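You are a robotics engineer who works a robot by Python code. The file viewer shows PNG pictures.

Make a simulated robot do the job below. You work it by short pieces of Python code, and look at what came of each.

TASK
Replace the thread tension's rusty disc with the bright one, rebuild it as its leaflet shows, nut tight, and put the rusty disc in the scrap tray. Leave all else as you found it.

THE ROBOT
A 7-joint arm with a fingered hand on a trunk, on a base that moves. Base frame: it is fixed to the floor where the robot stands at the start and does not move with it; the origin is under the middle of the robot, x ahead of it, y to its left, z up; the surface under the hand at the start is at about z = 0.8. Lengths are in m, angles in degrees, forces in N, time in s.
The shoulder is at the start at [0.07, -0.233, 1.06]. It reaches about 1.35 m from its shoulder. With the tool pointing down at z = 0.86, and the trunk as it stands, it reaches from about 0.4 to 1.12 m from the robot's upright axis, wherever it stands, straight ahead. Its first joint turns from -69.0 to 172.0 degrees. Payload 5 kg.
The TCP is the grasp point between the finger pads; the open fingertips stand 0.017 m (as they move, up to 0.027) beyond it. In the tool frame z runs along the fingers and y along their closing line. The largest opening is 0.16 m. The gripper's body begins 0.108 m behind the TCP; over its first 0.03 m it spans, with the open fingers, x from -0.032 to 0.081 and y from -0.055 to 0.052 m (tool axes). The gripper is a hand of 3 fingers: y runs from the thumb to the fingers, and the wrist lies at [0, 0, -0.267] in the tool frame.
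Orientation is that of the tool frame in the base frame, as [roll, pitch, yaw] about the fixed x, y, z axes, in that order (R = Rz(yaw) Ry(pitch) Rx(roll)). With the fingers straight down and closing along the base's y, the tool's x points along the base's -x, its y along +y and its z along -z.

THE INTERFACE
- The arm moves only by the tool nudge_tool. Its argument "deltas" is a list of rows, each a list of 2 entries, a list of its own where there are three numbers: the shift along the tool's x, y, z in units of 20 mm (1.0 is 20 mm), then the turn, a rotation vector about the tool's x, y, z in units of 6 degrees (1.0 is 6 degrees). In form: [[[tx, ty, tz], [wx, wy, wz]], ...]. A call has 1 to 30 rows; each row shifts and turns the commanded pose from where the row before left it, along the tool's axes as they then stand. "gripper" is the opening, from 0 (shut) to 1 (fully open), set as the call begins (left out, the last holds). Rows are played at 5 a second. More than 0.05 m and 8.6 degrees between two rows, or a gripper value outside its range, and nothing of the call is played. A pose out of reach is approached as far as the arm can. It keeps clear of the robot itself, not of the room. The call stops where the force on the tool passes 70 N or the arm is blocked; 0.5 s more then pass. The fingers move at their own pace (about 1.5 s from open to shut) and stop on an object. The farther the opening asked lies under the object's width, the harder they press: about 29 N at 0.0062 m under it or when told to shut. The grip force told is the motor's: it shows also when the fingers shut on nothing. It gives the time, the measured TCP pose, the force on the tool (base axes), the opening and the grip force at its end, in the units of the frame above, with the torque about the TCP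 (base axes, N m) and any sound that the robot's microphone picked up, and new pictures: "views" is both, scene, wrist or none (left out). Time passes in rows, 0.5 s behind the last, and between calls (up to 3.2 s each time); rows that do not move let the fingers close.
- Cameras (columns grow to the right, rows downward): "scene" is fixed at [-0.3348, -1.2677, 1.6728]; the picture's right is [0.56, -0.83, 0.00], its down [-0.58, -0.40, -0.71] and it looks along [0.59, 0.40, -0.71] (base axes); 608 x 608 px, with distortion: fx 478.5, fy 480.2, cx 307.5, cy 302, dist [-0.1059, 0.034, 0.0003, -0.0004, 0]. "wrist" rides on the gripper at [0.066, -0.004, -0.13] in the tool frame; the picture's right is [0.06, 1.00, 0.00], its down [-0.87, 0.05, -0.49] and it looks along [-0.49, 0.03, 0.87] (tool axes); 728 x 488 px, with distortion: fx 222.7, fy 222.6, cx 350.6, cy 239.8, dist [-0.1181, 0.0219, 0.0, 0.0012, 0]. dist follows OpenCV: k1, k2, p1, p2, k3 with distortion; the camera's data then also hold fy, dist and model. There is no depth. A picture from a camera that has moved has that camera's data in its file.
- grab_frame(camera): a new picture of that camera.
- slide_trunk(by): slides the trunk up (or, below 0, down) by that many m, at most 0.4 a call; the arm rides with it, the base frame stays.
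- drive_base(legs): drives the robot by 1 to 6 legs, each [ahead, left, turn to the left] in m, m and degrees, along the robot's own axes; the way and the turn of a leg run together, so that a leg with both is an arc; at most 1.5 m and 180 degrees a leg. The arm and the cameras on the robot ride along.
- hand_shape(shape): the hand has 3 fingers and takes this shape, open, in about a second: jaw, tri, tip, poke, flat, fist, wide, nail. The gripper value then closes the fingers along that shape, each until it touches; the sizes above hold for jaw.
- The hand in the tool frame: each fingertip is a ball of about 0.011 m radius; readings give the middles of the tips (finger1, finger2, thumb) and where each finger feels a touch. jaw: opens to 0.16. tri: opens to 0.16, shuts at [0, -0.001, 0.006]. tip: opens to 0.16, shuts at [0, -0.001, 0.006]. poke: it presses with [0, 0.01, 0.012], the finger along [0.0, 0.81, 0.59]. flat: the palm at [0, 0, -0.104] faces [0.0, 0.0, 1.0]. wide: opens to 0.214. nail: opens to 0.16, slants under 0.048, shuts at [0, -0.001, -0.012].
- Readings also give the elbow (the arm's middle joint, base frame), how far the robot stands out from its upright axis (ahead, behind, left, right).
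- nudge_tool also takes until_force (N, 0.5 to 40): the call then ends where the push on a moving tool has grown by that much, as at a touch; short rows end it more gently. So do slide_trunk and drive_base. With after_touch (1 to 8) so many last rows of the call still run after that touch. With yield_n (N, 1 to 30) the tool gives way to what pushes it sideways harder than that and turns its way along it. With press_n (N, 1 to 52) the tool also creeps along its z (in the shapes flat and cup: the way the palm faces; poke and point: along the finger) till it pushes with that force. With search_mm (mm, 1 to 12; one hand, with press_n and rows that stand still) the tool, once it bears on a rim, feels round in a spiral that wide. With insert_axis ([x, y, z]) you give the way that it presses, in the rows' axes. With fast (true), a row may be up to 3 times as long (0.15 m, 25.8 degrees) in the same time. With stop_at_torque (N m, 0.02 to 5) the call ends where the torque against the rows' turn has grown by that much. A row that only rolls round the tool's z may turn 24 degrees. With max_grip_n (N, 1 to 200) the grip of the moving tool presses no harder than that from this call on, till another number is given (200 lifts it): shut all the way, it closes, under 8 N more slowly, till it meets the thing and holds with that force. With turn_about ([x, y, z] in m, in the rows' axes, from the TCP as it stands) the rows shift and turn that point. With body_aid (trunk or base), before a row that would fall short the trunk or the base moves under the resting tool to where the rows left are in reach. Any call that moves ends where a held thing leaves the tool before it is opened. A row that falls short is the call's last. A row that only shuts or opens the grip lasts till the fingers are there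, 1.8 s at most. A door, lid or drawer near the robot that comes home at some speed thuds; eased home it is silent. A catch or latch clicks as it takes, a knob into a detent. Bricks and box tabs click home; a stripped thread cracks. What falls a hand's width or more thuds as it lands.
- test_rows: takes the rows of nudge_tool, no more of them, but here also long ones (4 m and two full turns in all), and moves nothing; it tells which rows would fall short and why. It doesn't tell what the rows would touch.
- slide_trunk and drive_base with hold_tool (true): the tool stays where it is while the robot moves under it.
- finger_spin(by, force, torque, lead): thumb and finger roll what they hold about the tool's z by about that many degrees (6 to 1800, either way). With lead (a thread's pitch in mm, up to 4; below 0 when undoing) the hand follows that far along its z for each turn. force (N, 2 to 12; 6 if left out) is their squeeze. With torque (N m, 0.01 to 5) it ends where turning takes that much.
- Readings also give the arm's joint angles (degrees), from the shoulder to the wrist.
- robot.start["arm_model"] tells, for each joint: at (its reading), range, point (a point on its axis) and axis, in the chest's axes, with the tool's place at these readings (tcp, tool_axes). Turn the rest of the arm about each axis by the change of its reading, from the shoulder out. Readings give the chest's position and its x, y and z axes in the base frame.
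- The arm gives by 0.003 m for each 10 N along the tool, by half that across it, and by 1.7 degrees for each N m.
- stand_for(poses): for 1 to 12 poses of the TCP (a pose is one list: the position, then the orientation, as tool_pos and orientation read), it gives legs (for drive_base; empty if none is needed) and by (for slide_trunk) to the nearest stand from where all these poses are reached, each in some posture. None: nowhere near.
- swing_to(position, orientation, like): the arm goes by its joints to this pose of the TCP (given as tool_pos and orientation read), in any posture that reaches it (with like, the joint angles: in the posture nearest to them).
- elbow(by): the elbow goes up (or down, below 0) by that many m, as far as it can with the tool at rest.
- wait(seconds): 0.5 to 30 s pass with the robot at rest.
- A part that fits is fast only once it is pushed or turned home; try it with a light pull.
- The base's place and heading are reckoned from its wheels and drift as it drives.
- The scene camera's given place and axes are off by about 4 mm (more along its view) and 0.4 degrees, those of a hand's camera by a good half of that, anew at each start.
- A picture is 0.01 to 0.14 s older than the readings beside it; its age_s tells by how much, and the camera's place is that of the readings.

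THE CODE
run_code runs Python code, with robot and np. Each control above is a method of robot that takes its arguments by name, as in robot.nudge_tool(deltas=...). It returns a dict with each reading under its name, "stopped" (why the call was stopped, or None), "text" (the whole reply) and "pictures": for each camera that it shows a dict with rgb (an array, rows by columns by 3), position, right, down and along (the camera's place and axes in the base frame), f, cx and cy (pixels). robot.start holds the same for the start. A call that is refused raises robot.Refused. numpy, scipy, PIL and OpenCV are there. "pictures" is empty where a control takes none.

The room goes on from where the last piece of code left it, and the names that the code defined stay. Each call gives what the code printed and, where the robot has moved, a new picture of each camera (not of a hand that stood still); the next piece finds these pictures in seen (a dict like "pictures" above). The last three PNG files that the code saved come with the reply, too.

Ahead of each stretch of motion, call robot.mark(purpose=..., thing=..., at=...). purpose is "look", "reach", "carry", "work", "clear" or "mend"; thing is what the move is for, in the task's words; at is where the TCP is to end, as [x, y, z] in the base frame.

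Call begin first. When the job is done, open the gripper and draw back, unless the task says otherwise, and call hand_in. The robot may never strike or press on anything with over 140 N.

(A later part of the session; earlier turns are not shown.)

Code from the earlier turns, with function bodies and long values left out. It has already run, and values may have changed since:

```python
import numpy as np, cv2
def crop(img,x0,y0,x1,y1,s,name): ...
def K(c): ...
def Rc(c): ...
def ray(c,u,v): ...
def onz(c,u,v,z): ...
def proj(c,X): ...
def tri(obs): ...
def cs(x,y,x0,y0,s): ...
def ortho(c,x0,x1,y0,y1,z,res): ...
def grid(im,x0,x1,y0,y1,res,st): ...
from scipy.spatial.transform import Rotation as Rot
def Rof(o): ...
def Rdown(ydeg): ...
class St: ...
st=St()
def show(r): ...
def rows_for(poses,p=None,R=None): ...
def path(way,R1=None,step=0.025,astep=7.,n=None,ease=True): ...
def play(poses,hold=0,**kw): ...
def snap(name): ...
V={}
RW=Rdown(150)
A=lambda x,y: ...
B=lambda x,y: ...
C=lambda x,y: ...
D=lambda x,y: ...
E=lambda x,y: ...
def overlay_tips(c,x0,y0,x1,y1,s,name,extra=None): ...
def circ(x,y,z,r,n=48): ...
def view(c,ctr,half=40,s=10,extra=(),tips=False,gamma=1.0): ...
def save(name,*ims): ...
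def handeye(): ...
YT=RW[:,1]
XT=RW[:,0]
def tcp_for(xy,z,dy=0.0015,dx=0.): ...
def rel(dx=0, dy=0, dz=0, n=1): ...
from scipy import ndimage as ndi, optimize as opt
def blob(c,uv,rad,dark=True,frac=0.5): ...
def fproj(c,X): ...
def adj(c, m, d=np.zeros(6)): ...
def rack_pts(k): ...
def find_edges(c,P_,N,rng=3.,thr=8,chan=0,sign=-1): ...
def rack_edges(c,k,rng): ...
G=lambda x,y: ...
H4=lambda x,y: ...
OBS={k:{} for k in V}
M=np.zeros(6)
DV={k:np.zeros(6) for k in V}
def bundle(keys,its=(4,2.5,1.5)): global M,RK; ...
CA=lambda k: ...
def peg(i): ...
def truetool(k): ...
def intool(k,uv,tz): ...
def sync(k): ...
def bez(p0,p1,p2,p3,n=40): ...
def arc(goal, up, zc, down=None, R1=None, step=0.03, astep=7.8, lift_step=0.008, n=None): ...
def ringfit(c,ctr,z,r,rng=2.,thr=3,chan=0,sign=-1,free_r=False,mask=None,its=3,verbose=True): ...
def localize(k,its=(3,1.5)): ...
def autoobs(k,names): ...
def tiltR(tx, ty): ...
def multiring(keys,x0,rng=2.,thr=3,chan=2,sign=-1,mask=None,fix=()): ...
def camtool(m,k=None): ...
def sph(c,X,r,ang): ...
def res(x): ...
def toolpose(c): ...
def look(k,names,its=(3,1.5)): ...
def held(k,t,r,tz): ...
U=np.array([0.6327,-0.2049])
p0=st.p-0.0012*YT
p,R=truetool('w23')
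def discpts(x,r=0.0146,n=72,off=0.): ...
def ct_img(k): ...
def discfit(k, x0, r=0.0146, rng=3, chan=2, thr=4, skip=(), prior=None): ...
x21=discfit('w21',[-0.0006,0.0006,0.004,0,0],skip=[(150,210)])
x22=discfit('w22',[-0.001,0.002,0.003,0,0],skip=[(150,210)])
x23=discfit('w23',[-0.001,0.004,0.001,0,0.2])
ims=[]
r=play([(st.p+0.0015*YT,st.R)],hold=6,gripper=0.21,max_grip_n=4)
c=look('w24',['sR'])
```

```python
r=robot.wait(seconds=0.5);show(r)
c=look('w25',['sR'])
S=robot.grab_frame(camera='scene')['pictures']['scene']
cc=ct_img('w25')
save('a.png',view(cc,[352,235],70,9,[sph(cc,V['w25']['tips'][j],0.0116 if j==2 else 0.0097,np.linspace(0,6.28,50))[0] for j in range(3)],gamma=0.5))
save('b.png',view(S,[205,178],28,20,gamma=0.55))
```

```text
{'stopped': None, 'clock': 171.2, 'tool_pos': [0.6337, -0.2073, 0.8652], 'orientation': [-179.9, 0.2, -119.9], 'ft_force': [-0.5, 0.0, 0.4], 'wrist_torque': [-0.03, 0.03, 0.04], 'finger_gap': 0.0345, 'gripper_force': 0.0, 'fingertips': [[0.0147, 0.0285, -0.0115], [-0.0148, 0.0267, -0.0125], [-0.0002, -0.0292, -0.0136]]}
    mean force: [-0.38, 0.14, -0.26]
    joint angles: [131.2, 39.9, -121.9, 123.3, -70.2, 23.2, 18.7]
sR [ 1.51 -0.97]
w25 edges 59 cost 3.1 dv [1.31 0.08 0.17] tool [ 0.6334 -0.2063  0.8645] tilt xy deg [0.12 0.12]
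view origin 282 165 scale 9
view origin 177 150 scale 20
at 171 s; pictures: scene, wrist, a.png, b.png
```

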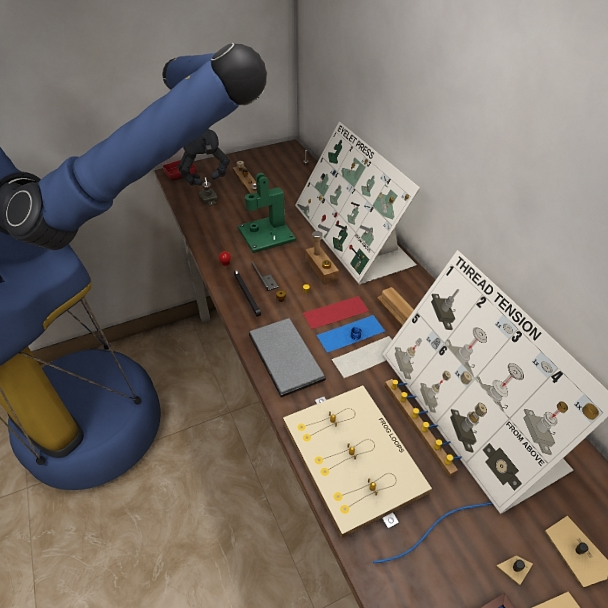

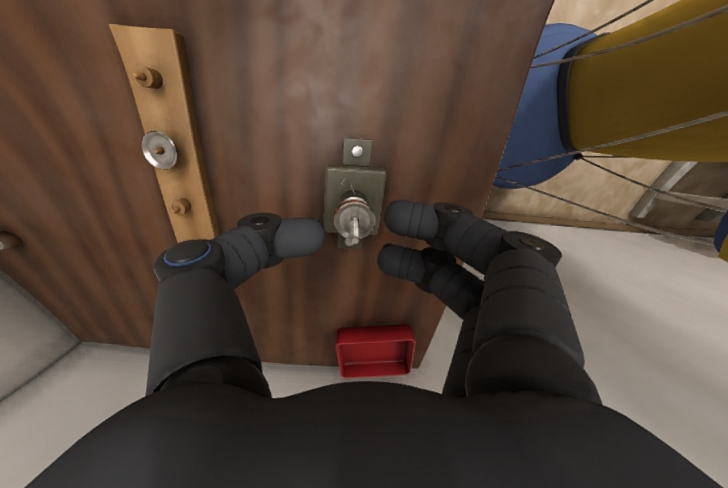

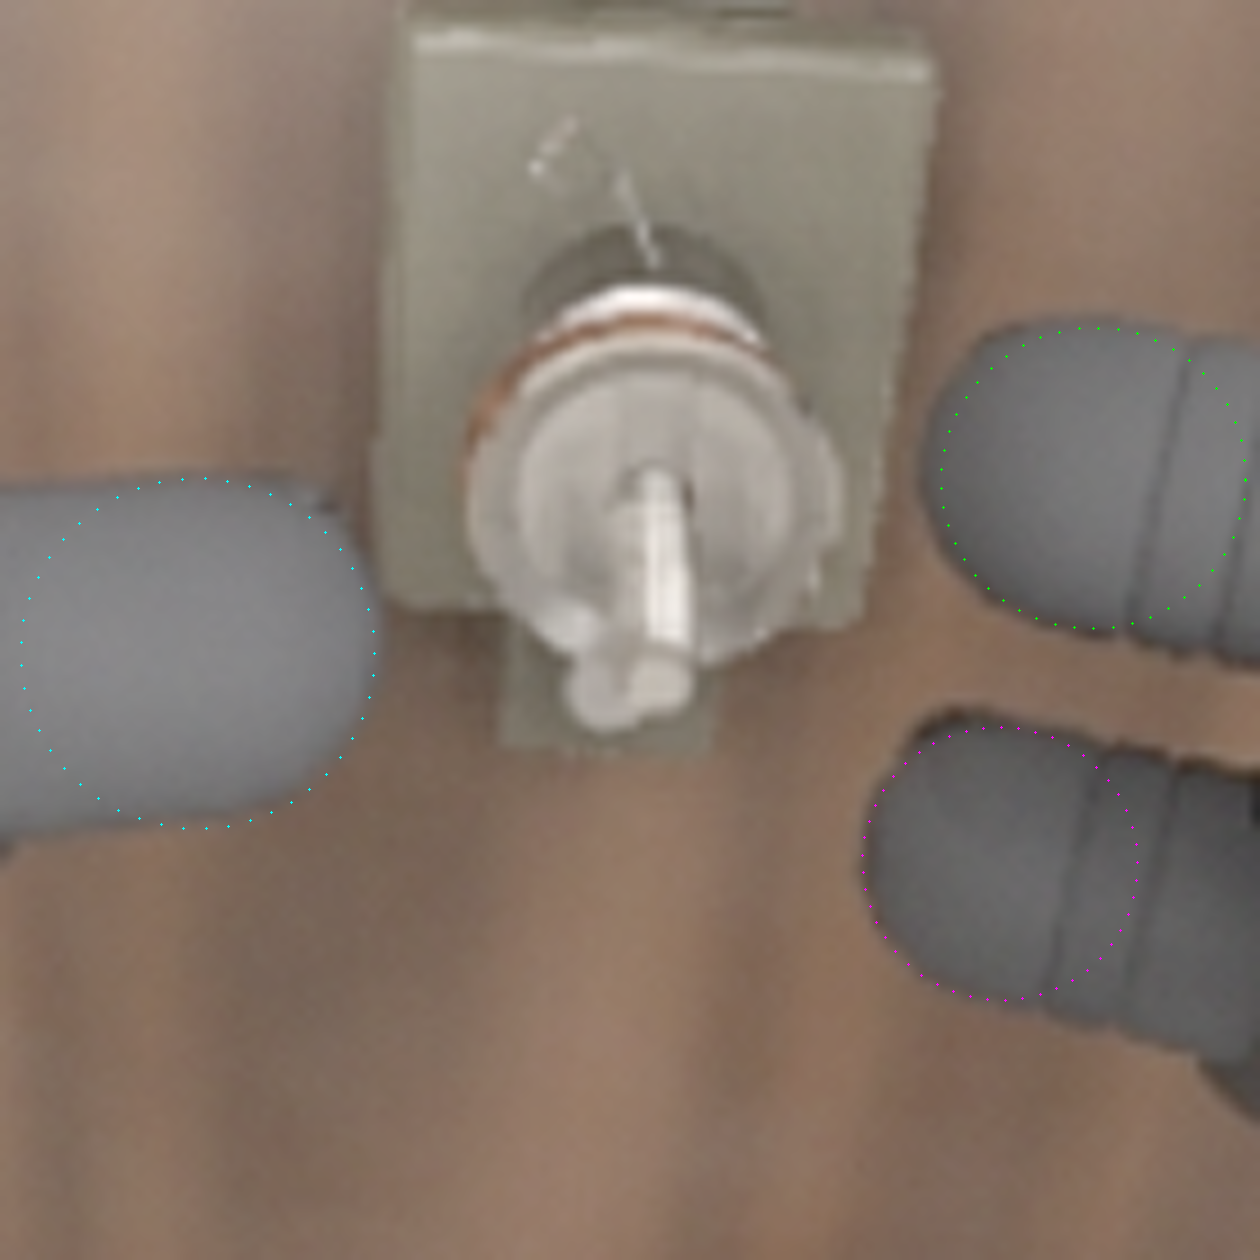

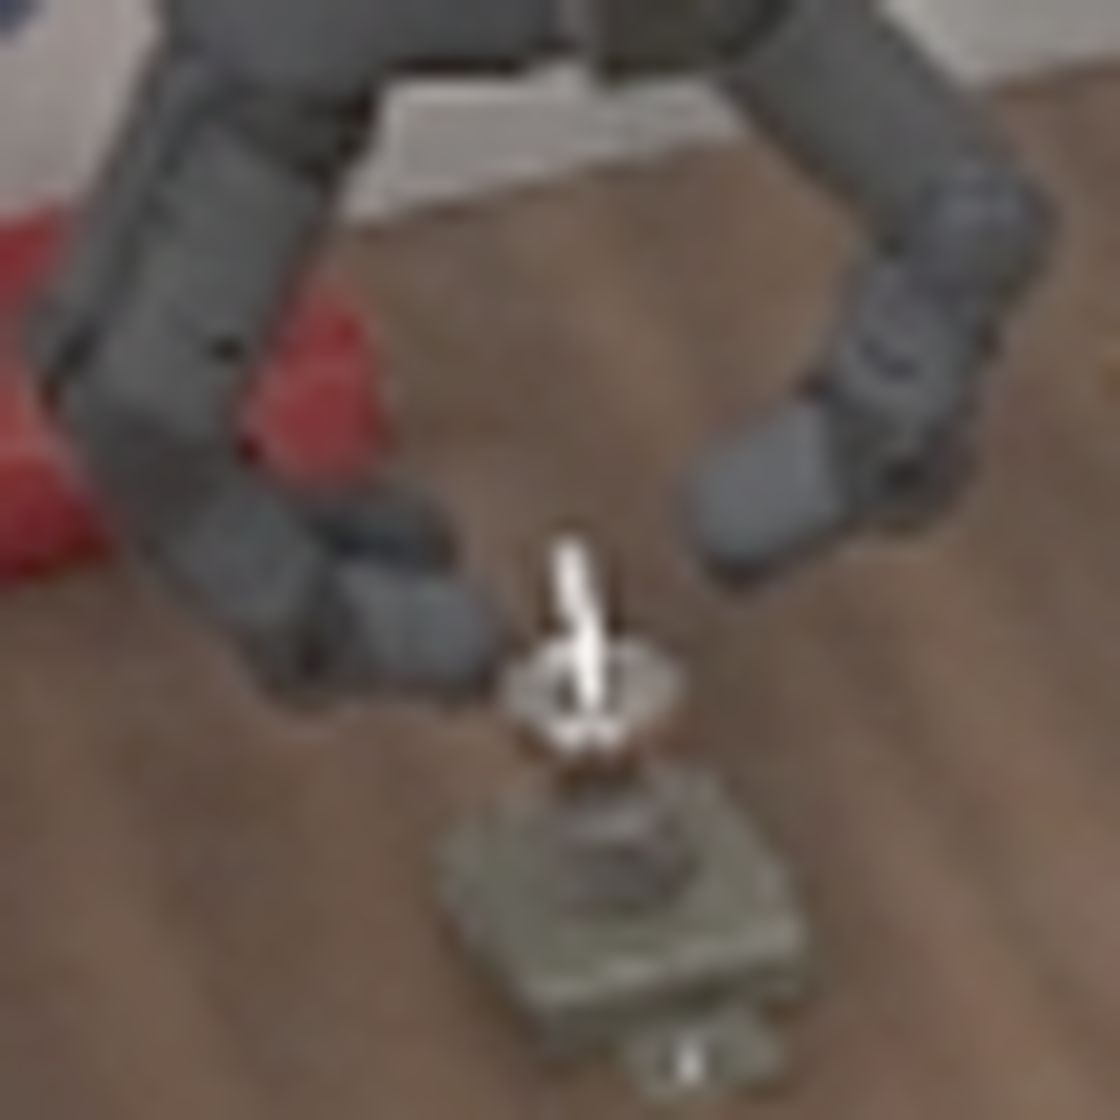

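```python
cc=ct_img('w25')
save('a.png',view(cc,[314,226],16,22,gamma=0.45),view(cc,[389,250],16,22,gamma=0.45))
save('b.png',view(cc,[392,208],16,22,gamma=0.45),view(ct_img('w24'),[389,250],16,22,gamma=0.45))
for nm,uv,x0 in (('thumb',cs(338,503,282,165,9),0.),('f2',cs(922,715,282,165,9),-0.015)):
    o,d=ray(cc,*uv)
    for w in (0.003,0.004,0.005,0.006,0.007,0.008):
        print(nm,w,np.round((o+d*(x0+w-o[0])/d[0])*1e3,1))
```

```text
view origin 298 210 scale 22
view origin 373 234 scale 22
view origin 376 192 scale 22
view origin 373 234 scale 22
thumb 0.003 [  3.  -22.    4.3]
thumb 0.004 [  4.  -21.8   2.1]
thumb 0.005 [  5.  -21.5  -0.1]
thumb 0.006 [  6.  -21.2  -2.2]
thumb 0.007 [  7.  -21.   -4.4]
thumb 0.008 [  8.  -20.7  -6.6]
f2 0.003 [-12.   23.    3.2]
f2 0.004 [-11.   22.6   1.5]
f2 0.005 [-10.   22.2  -0.2]
f2 0.006 [-9.  21.8 -2. ]
f2 0.007 [-8.  21.5 -3.7]
f2 0.008 [-7.  21.1 -5.5]
at 171 s; pictures: a.png, b.png
```

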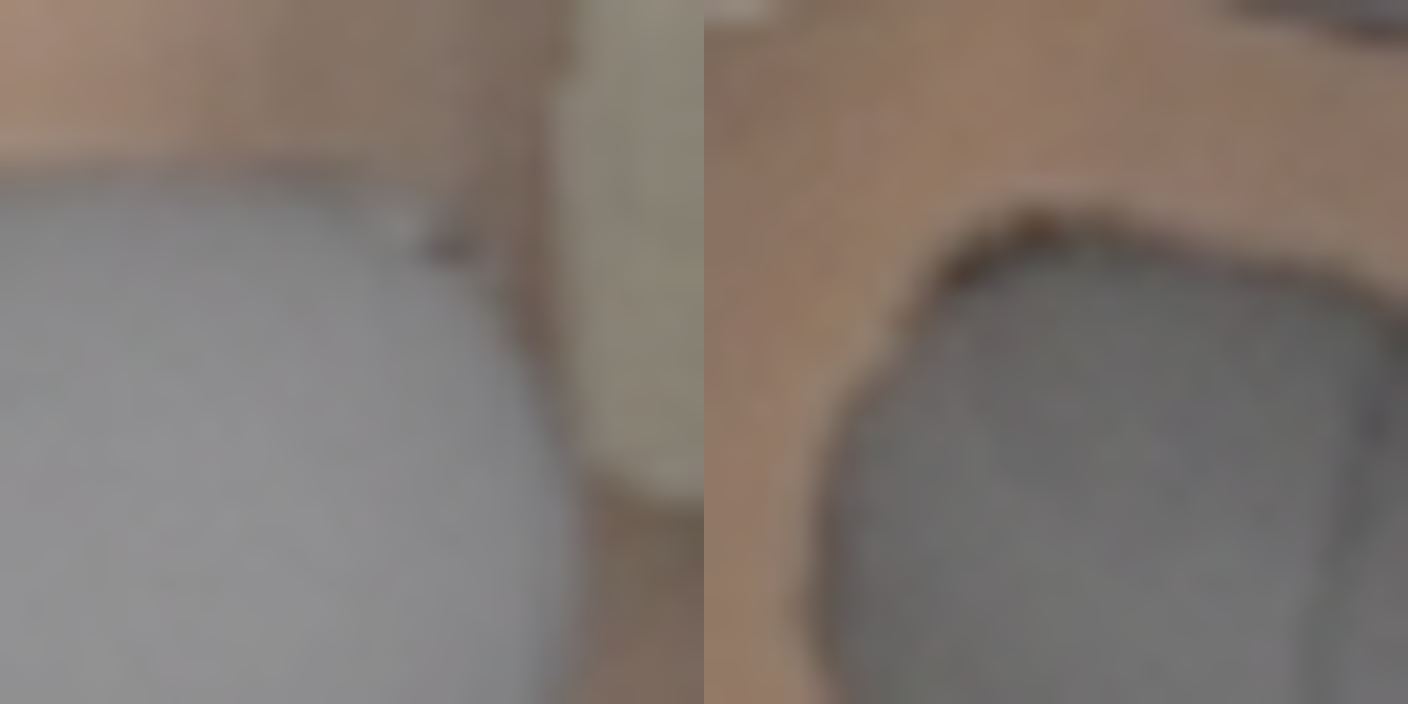

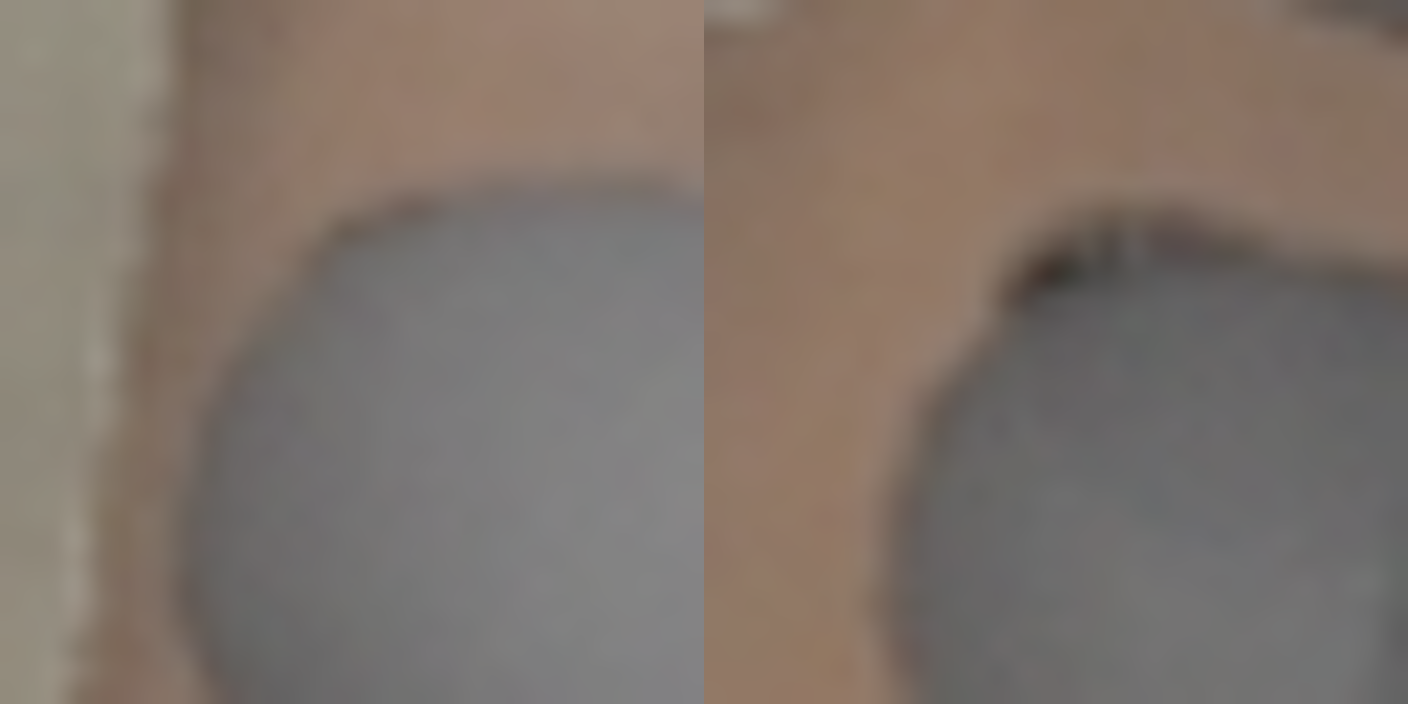

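```python
st.p=truetool('w25')[0]
g=tcp_for(U,0.8480,dy=0.0036,dx=-0.0005)
r=play(path([g],step=0.006),hold=1)
c=look('w26',['sR'])
p,R=truetool('w26');q=R.T@(np.r_[U,0.8472]-p)*1e3;print('gap middle in tool mm',q)
if -0.2<q[2]<1.8:
    r=play([],hold=1,gripper=0.0,max_grip_n=5)
    c=look('w27',['sR'])
save('a.png',view(CA('w26'),[352,225],50,8,[circ(*U,0.8505,0.0146)],gamma=0.7),view(c,[352,225],50,8,[circ(*U,0.8505,0.0146)],gamma=0.7))
```

```text
{'stopped': None, 'clock': 172.2, 'tool_pos': [0.6347, -0.208, 0.8469], 'orientation': [-179.9, 0.2, -119.9], 'ft_force': [0.3, 0.4, 0.2], 'wrist_torque': [-0.01, -0.03, 0.03], 'finger_gap': 0.0345, 'gripper_force': 0.0, 'fingertips': [[0.0147, 0.0285, -0.0115], [-0.0148, 0.0267, -0.0125], [-0.0002, -0.0292, -0.0136]]}
    joint angles: [129.6, 40.0, -122.3, 123.4, -69.7, 21.5, 18.7]
    joints allow a turn about the tool's z of: [150.0, -190.0]
   cmd [ 0.6356 -0.2071  0.848 ] err mm [-0.9 -0.9 -1.1]
sR [-0.38 -0.49]
w26 edges 56 cost 3.9 dv [-0.09  0.29  0.52] tool [ 0.6355 -0.2074  0.8468] tilt xy deg [0.22 0.18]
gap middle in tool mm [-0.75970314  3.69311091 -0.35523648]
view origin 302 175 scale 8
view origin 302 175 scale 8
at 172 s; pictures: scene, wrist, a.png
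```

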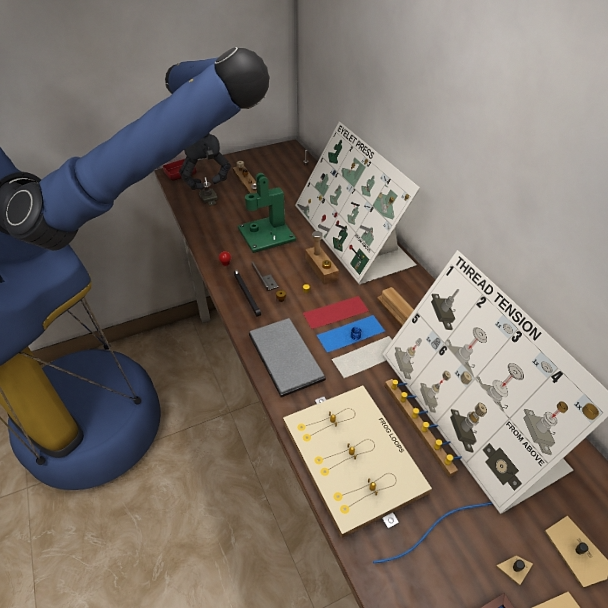

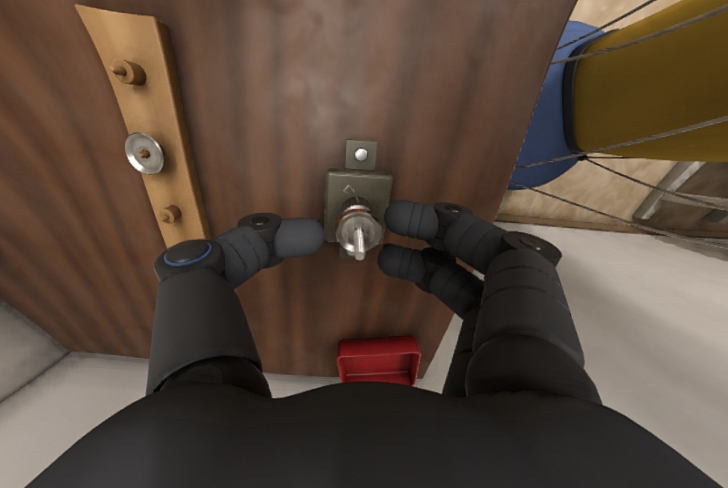

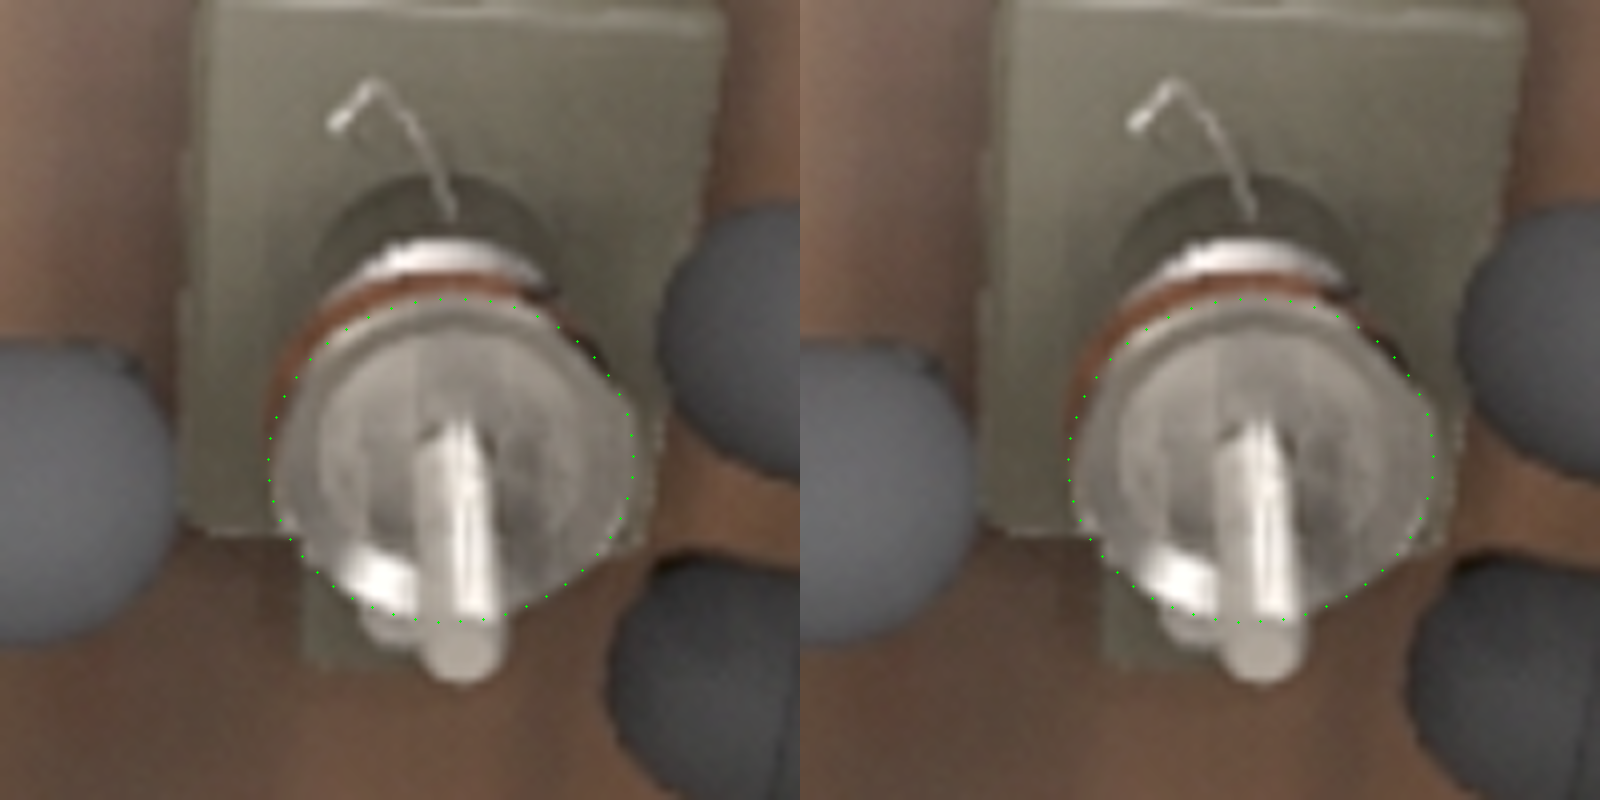

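```python
r=play(rel(0,0,-0.0012),hold=1)
r=play([],hold=1,gripper=0.0,max_grip_n=5)
c=look('w27',['sR'])
p,R=truetool('w27');q=R.T@(np.r_[U,0.8472]-p)*1e3;print('gap middle in tool mm',q)
save('a.png',view(c,[352,225],50,11,[circ(*U,0.8505,0.0146)],gamma=0.7))
```

```text
{'stopped': None, 'clock': 172.8, 'tool_pos': [0.6357, -0.208, 0.8479], 'orientation': [-179.9, 0.2, -119.9], 'ft_force': [-0.3, 0.2, 0.2], 'wrist_torque': [0.0, -0.01, 0.03], 'finger_gap': 0.0345, 'gripper_force': 0.1, 'fingertips': [[0.0147, 0.0285, -0.0115], [-0.0148, 0.0267, -0.0125], [-0.0002, -0.0292, -0.0136]]}
    joint angles: [129.7, 40.0, -122.2, 123.4, -69.7, 21.6, 18.7]
    joints allow a turn about the tool's z of: [150.0, -190.0]
   cmd [ 0.6356 -0.2071  0.8492] err mm [ 0.1 -0.9 -1.3]
{'stopped': None, 'clock': 174.7, 'tool_pos': [0.6337, -0.2074, 0.8483], 'orientation': [-179.9, 0.2, -119.9], 'ft_force': [-3.0, 0.5, -0.9], 'wrist_torque': [0.0, 0.05, 0.0], 'finger_gap': 0.0125, 'gripper_force': 5.3, 'fingertips': [[0.0155, 0.0163, -0.0114], [-0.0154, 0.0182, -0.011], [0.0, -0.0188, -0.0131]]}
    mean force: [-1.31, 0.38, 0.33]
    touch: [[0.0091, 0.0104, -0.0033], [-0.0096, 0.0115, -0.0029], [-0.0018, -0.0108, -0.0029]]
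    joint angles: [129.7, 40.0, -122.2, 123.4, -69.7, 21.6, 18.7]
    joints allow a turn about the tool's z of: [150.0, -190.0]
   cmd [ 0.6356 -0.2071  0.8492] err mm [-1.9 -0.3 -0.9]
sR [ 0.04 -0.77]
w27 edges 58 cost 3.6 dv [0.18 0.29 0.41] tool [ 0.6348 -0.2068  0.8476] tilt xy deg [0.16 0.06]
gap middle in tool mm [-0.58871572  2.81550872  0.42936884]
view origin 302 175 scale 11
at 175 s; pictures: scene, wrist, a.png
```

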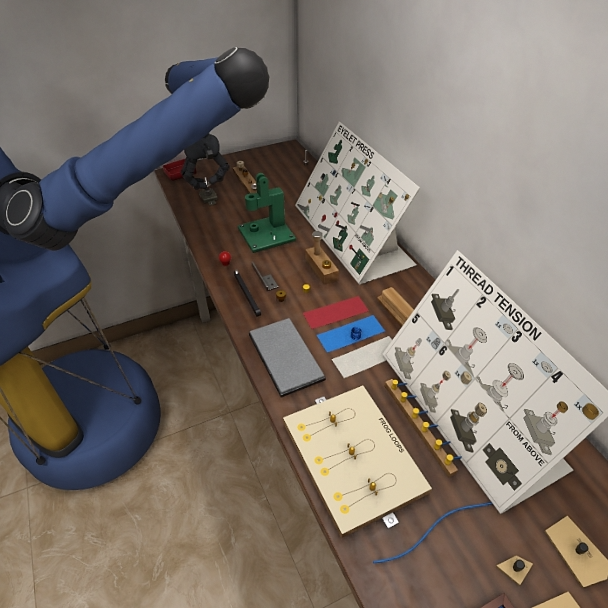

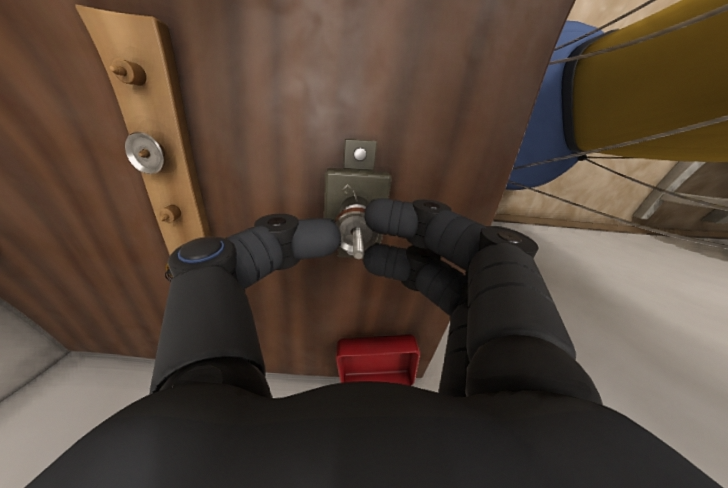

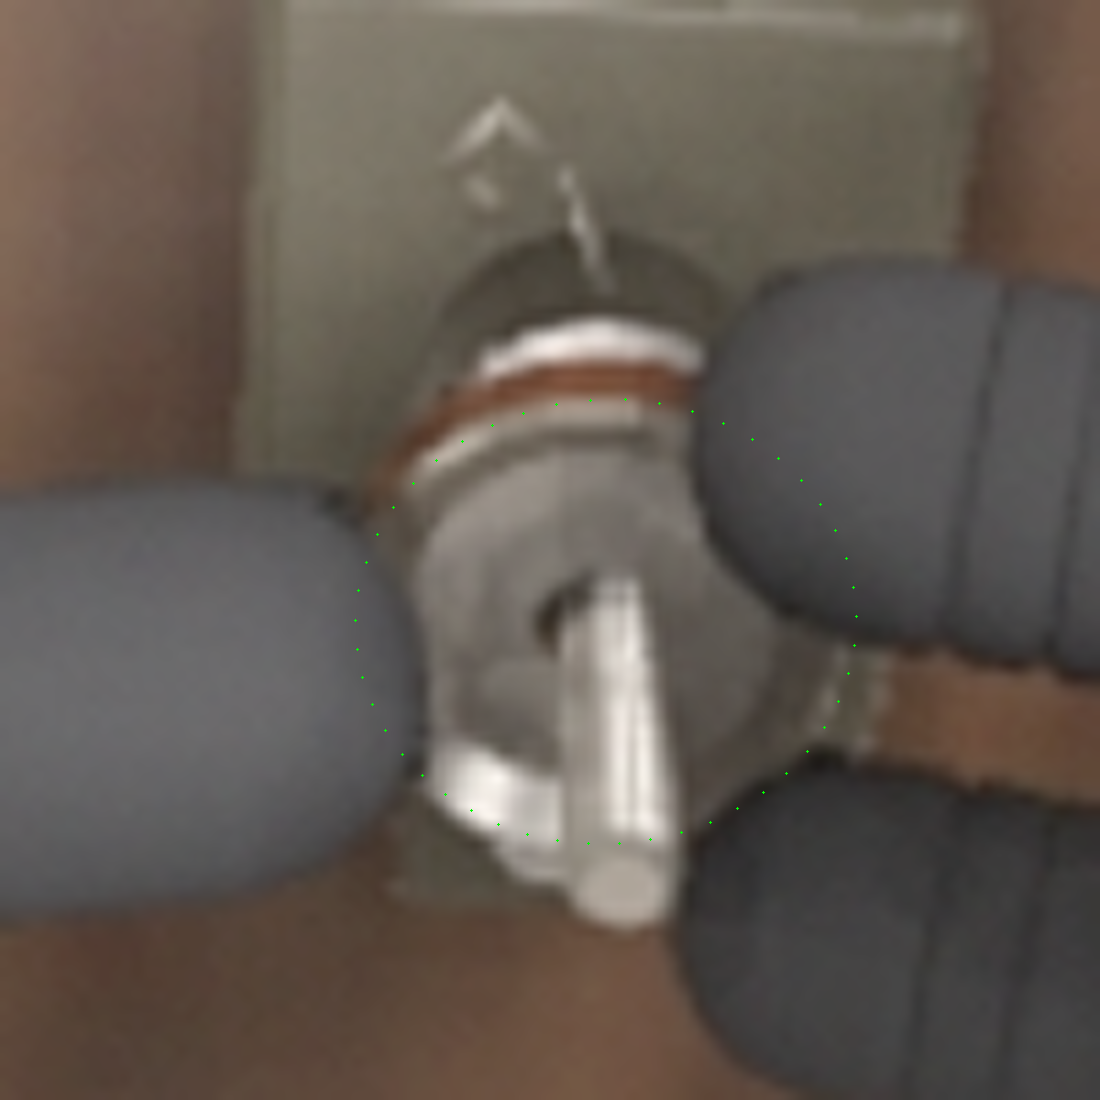

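```python
robot.mark(purpose='carry',thing='the good upper disc, to a rack peg',at=list(tcp_for(peg(3),0.822,dy=0.002)))
p0=st.p+0.0006*YT
r=play([(p0+[0,0,z],st.R) for z in (0.0,0.002,0.005,0.008,0.012)],hold=3)
c=look('w28',['sR'])
p,R=truetool('w28');print('stud in tool mm',R.T@(np.r_[U,p[2]+0.002]-p)*1e3)
save('a.png',view(CA('w27'),[352,225],45,8,gamma=0.7),view(c,[352,225],45,8,[circ(*U,0.8437,0.0146)],gamma=0.7))
```

```text
{'stopped': None, 'clock': 176.7, 'tool_pos': [0.6345, -0.208, 0.86], 'orientation': [-179.9, 0.2, -119.9], 'ft_force': [-1.8, 0.1, -1.0], 'wrist_torque': [-0.01, -0.03, -0.04], 'finger_gap': 0.012, 'gripper_force': 4.9, 'fingertips': [[0.0155, 0.0163, -0.0114], [-0.0154, 0.0182, -0.011], [0.0, -0.0188, -0.0131]]}
    mean force: [-1.45, 1.1, -0.8]
    touch: [[0.0096, 0.01, -0.004], [-0.0103, 0.0101, -0.0032], [-0.002, -0.0119, -0.0031]]
    joint angles: [130.5, 40.1, -121.7, 123.2, -70.4, 22.6, 18.5]
    joints allow a turn about the tool's z of: [150.0, -190.0]
   cmd [ 0.635  -0.2068  0.8612] err mm [-0.5 -1.2 -1.2]
sR [-0.74  0.63]
w28 edges 59 cost 3.9 dv [-0.69 -0.24 -0.  ] tool [ 0.6346 -0.2067  0.8598] tilt xy deg [0.16 0.1 ]
stud in tool mm [-0.59622224  2.57852175 -2.00219115]
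view origin 307 180 scale 8
view origin 307 180 scale 8
at 177 s; pictures: scene, wrist, a.png
```

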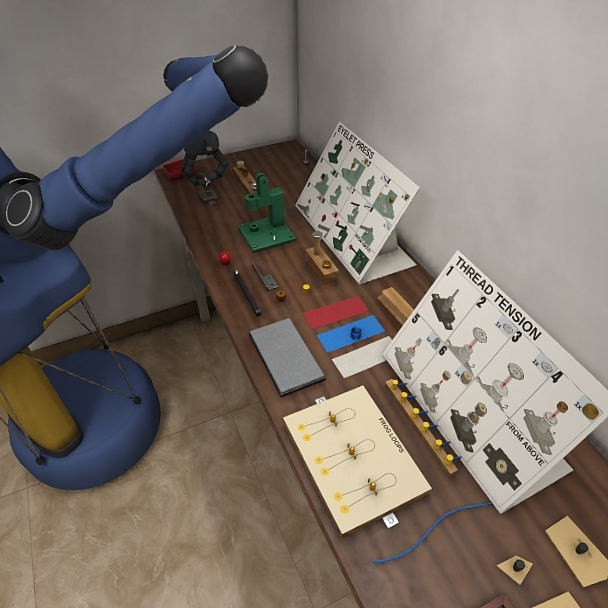

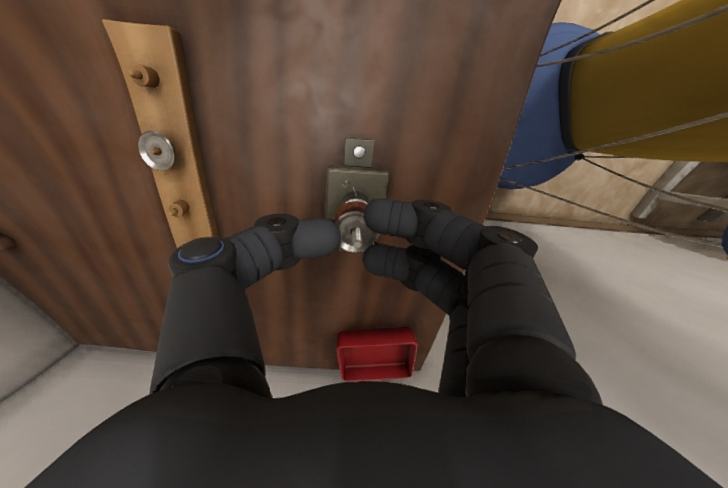

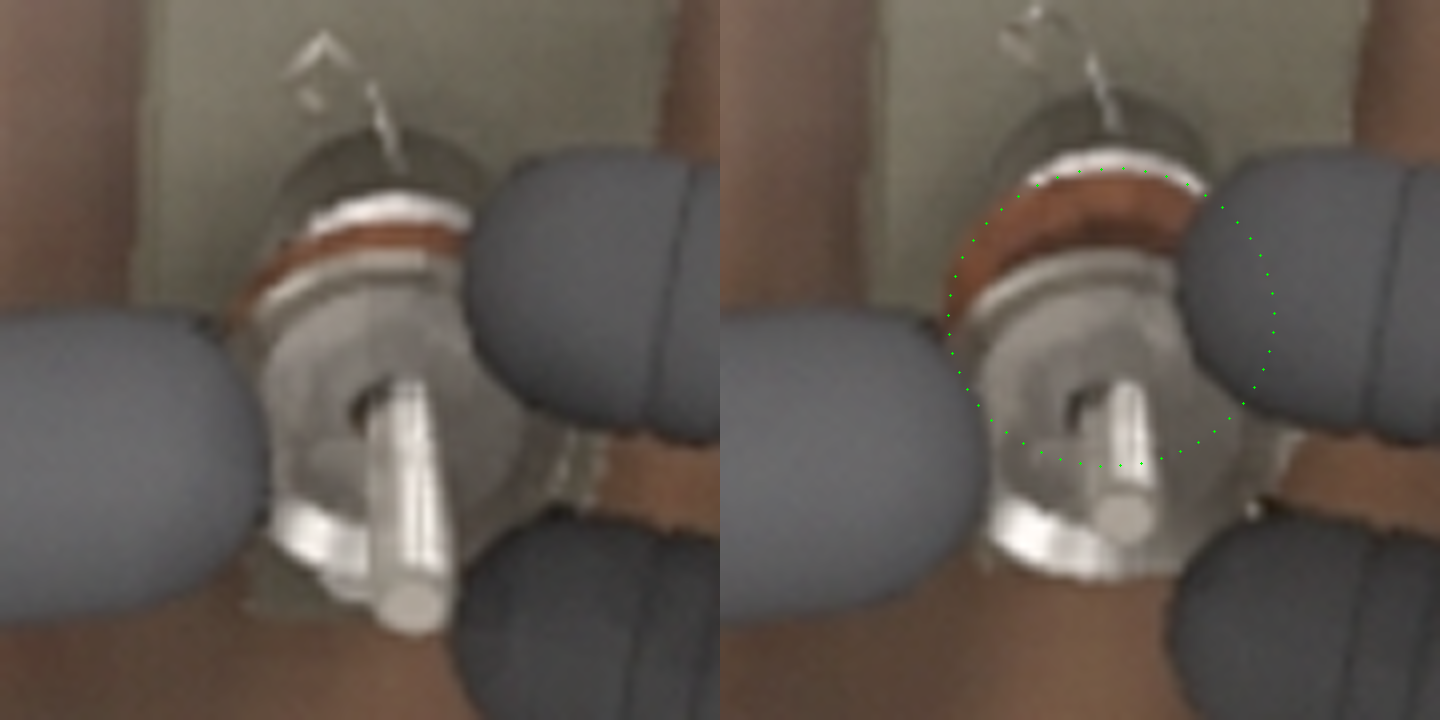

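```python
st.p=truetool('w28')[0]+0.0007*YT
p0=st.p.copy();st.p=truetool('w28')[0]
lift=[(p0+[0,0,z],RW) for z in (0.003,0.008,0.014,0.020,0.026)]
pk=st.p.copy();st.p=lift[-1][0]
goal=tcp_for(peg(3),0.833,dy=0.0015,dx=-0.0005)
ps=lift+arc(goal,0,0.90,0.89,RW,step=0.025)
st.p=pk
r=play(ps,hold=1)
snap('w29');DV['w29']=np.zeros(6);autoobs('w29',['sL','sR']);localize('w29');c=CA('w29')
save('a.png',view(c,[355,222],40,13,[circ(*peg(3),0.8205,0.006),[[*peg(3),0.828]]],gamma=0.7))
save('b.png',view(c,[*U,0.85],70,8))
```

```text
{'stopped': None, 'clock': 180.1, 'tool_pos': [0.7714, -0.2776, 0.8322], 'orientation': [-180.0, 0.2, -119.9], 'ft_force': [-0.1, -0.3, -0.3], 'wrist_torque': [0.0, 0.01, -0.01], 'finger_gap': 0.0119, 'gripper_force': 3.6, 'fingertips': [[0.0151, 0.0153, -0.0125], [-0.0152, 0.0173, -0.0113], [0.0, -0.0195, -0.0124]]}
    touch: [[0.0088, 0.0092, -0.0026], [-0.0097, 0.0106, -0.0032], [-0.0018, -0.0118, -0.0031]]
    joint angles: [126.3, 37.8, -128.2, 103.5, -69.6, 23.5, 0.4]
    joints allow a turn about the tool's z of: [170.0, -170.0]
   cmd [ 0.7722 -0.2768  0.833 ] err mm [-0.8 -0.8 -0.8]
sL [ 5.94 -0.67]
sR [-0.52  0.39]
w29 edges 54 cost 35.6 dv [0.26 0.01 0.34] tool [ 0.7734 -0.2772  0.8331] tilt xy deg [0.12 0.06]
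view origin 315 182 scale 13
view origin 516 174 scale 8
at 180 s; pictures: scene, wrist, a.png, b.png
```

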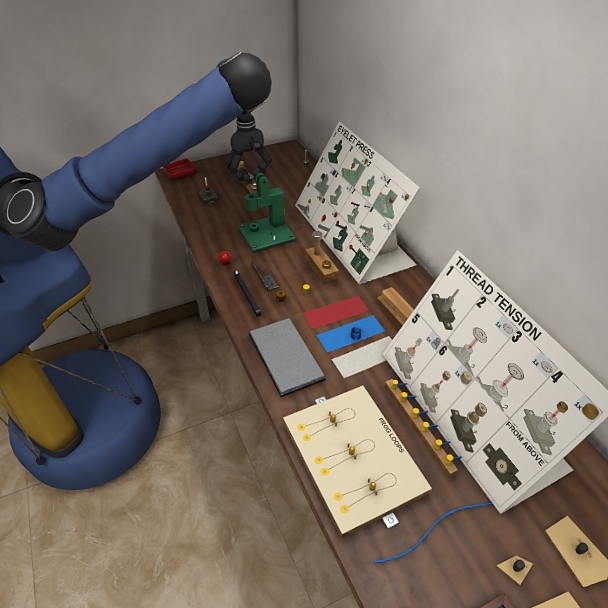

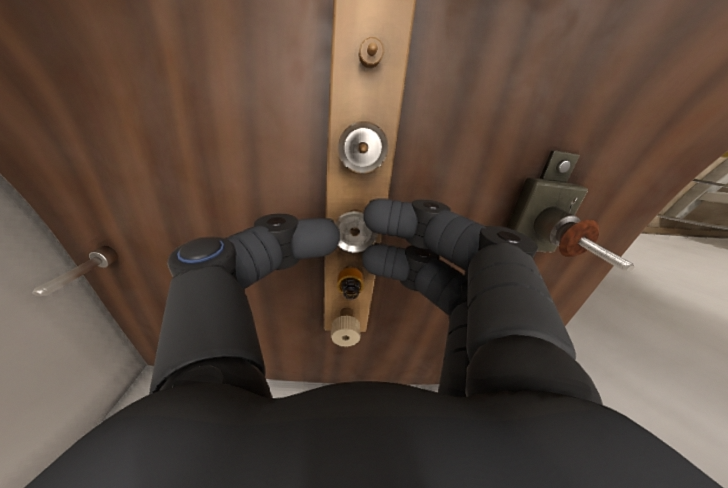

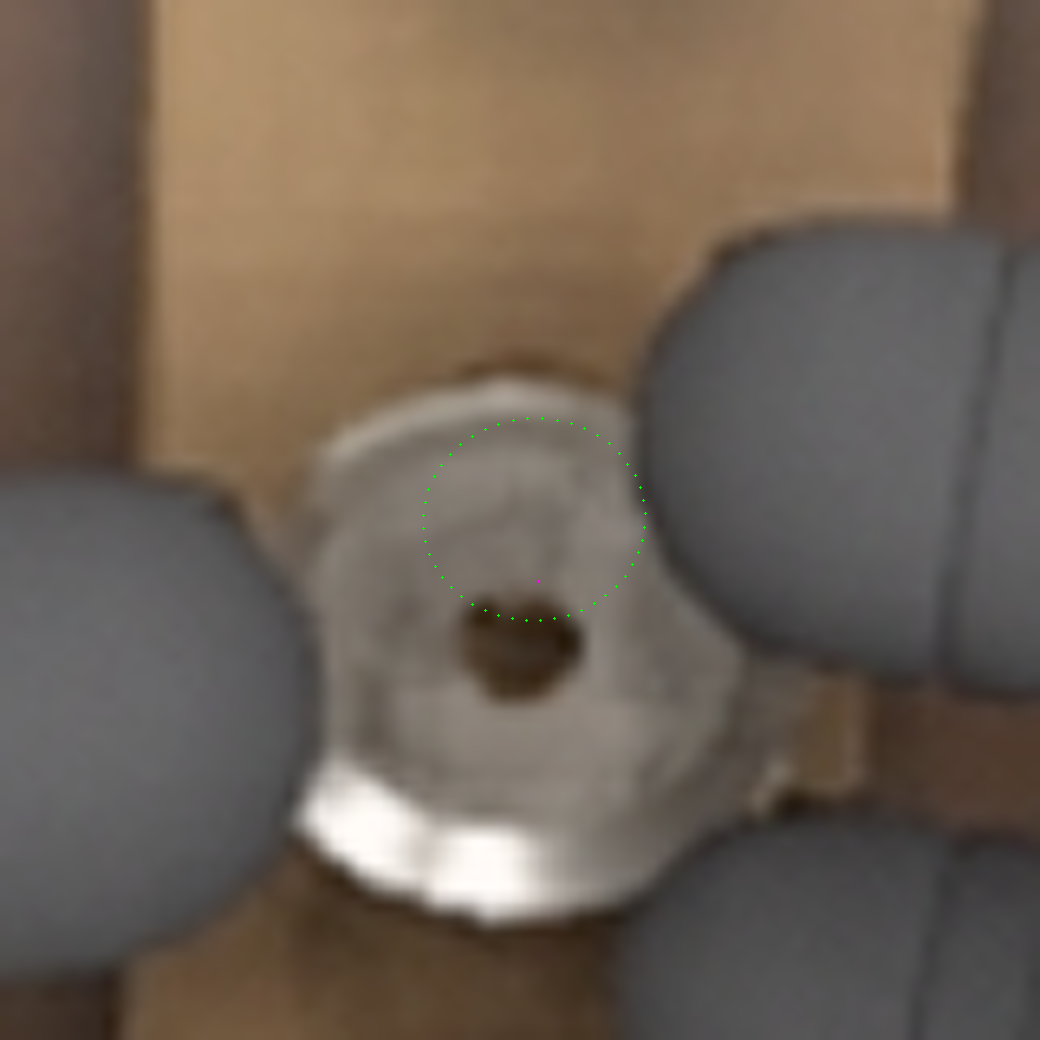

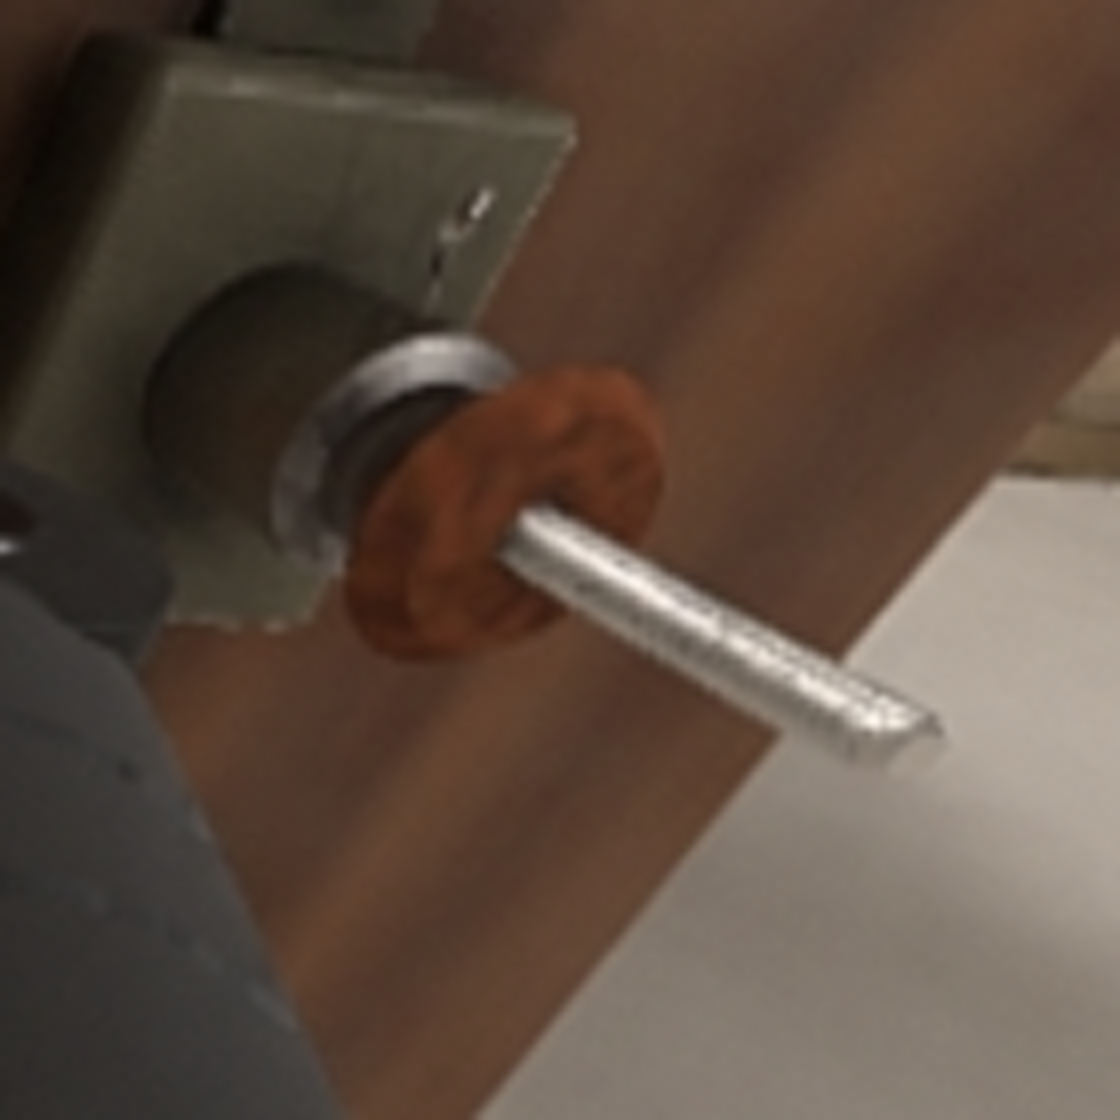

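```python
del OBS['w29']['sL'];autoobs('w29',['p1sh']);localize('w29')
h=blob(V['w29'],cs(521,648,315,182,13),8);d_t=intool('w29',h,-0.002);print(h,d_t)
p,R=truetool('w29');q=p+R@d_t;off=RW.T[:2,:2]@(q[:2]-peg(3));print(q,'offset mm',off*1e3)
x=discfit('w29',[d_t[0],d_t[1],-0.004,0,0],skip=[(25,75),(105,150),(225,315)],prior=[.002,.002,.001,.1,.1])
```

```text
ring [ 0.72004 -0.3619   0.00591] n 60 rms 0.25
p1sh [ 0.71 -1.24]
w29 edges 53 cost 14.2 dv [0.53 0.27 0.14] tool [ 0.7737 -0.2769  0.8329] tilt xy deg [0.1  0.07]
[354.40801605 231.14130902] [-0.00038544  0.0017392  -0.002     ]
[ 0.77236048 -0.27572284  0.83487211] offset mm [-0.48815047 -1.08322905]
w29 disc in tool mm [-0.32  1.34 -4.13] tilt about x,y deg [-3.2  0.6] n 30 rms 0.24
at 180 s; pictures: none, as the robot has not moved
```

```python
st.p=truetool('w29')[0]
g=st.p+0.0004*XT+0.0009*YT
ps=[(np.r_[g[:2],z],RW) for z in (0.831,0.8285,0.826,0.8235,0.8215,0.8200)]
r=play(ps,until_force=2.5)
c=look('w30',['sR','p1sh'])
p,R=truetool('w30');print('peg in tool mm',R.T@(np.r_[peg(3),0.8205]-p)*1e3)
save('a.png',view(c,[355,228],40,12,[circ(*peg(3),0.8241,0.0146),[[*peg(3),0.828]]],gamma=0.7))
```

```text
{'stopped': "stopped in row 6: the force on the tool changed by as much as was asked; the commanded pose now lies on the row's line, as far along as the tool got", 'clock': 182.1, 'tool_pos': [0.7732, -0.2777, 0.8226], 'orientation': [-179.9, 0.2, -119.9], 'ft_force': [0.0, 0.8, 1.4], 'wrist_torque': [-0.01, 0.04, 0.01], 'finger_gap': 0.012, 'gripper_force': 3.2, 'fingertips': [[0.0151, 0.0153, -0.0125], [-0.0152, 0.0173, -0.0113], [0.0, -0.0195, -0.0124]]}
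    touch: [[0.0094, 0.0086, -0.0029], [-0.01, 0.0114, -0.0033], [-0.002, -0.0118, -0.0027]]
    joint angles: [125.5, 38.0, -128.2, 103.8, -69.2, 22.6, 0.7]
    joints allow a turn about the tool's z of: [170.0, -170.0]
    stopped in row 6: the force on the tool changed by as much as was asked; the commanded pose now lies on the row's line, as far along as the tool got
   cmd [ 0.7727 -0.2768  0.82  ] err mm [ 0.5 -0.9  2.6]
sR [-1.51 -0.5 ]
ring [ 0.72074 -0.36282  0.00592] n 60 rms 0.25
p1sh [-1.3  -2.59]
w30 edges 41 cost 11.8 dv [-0.28  1.21 -0.  ] tool [ 0.7731 -0.2766  0.822 ] tilt xy deg [0.18 0.07]
peg in tool mm [0.08717333 2.16766564 1.46241961]
view origin 315 188 scale 12
at 182 s; pictures: scene, wrist, a.png
```

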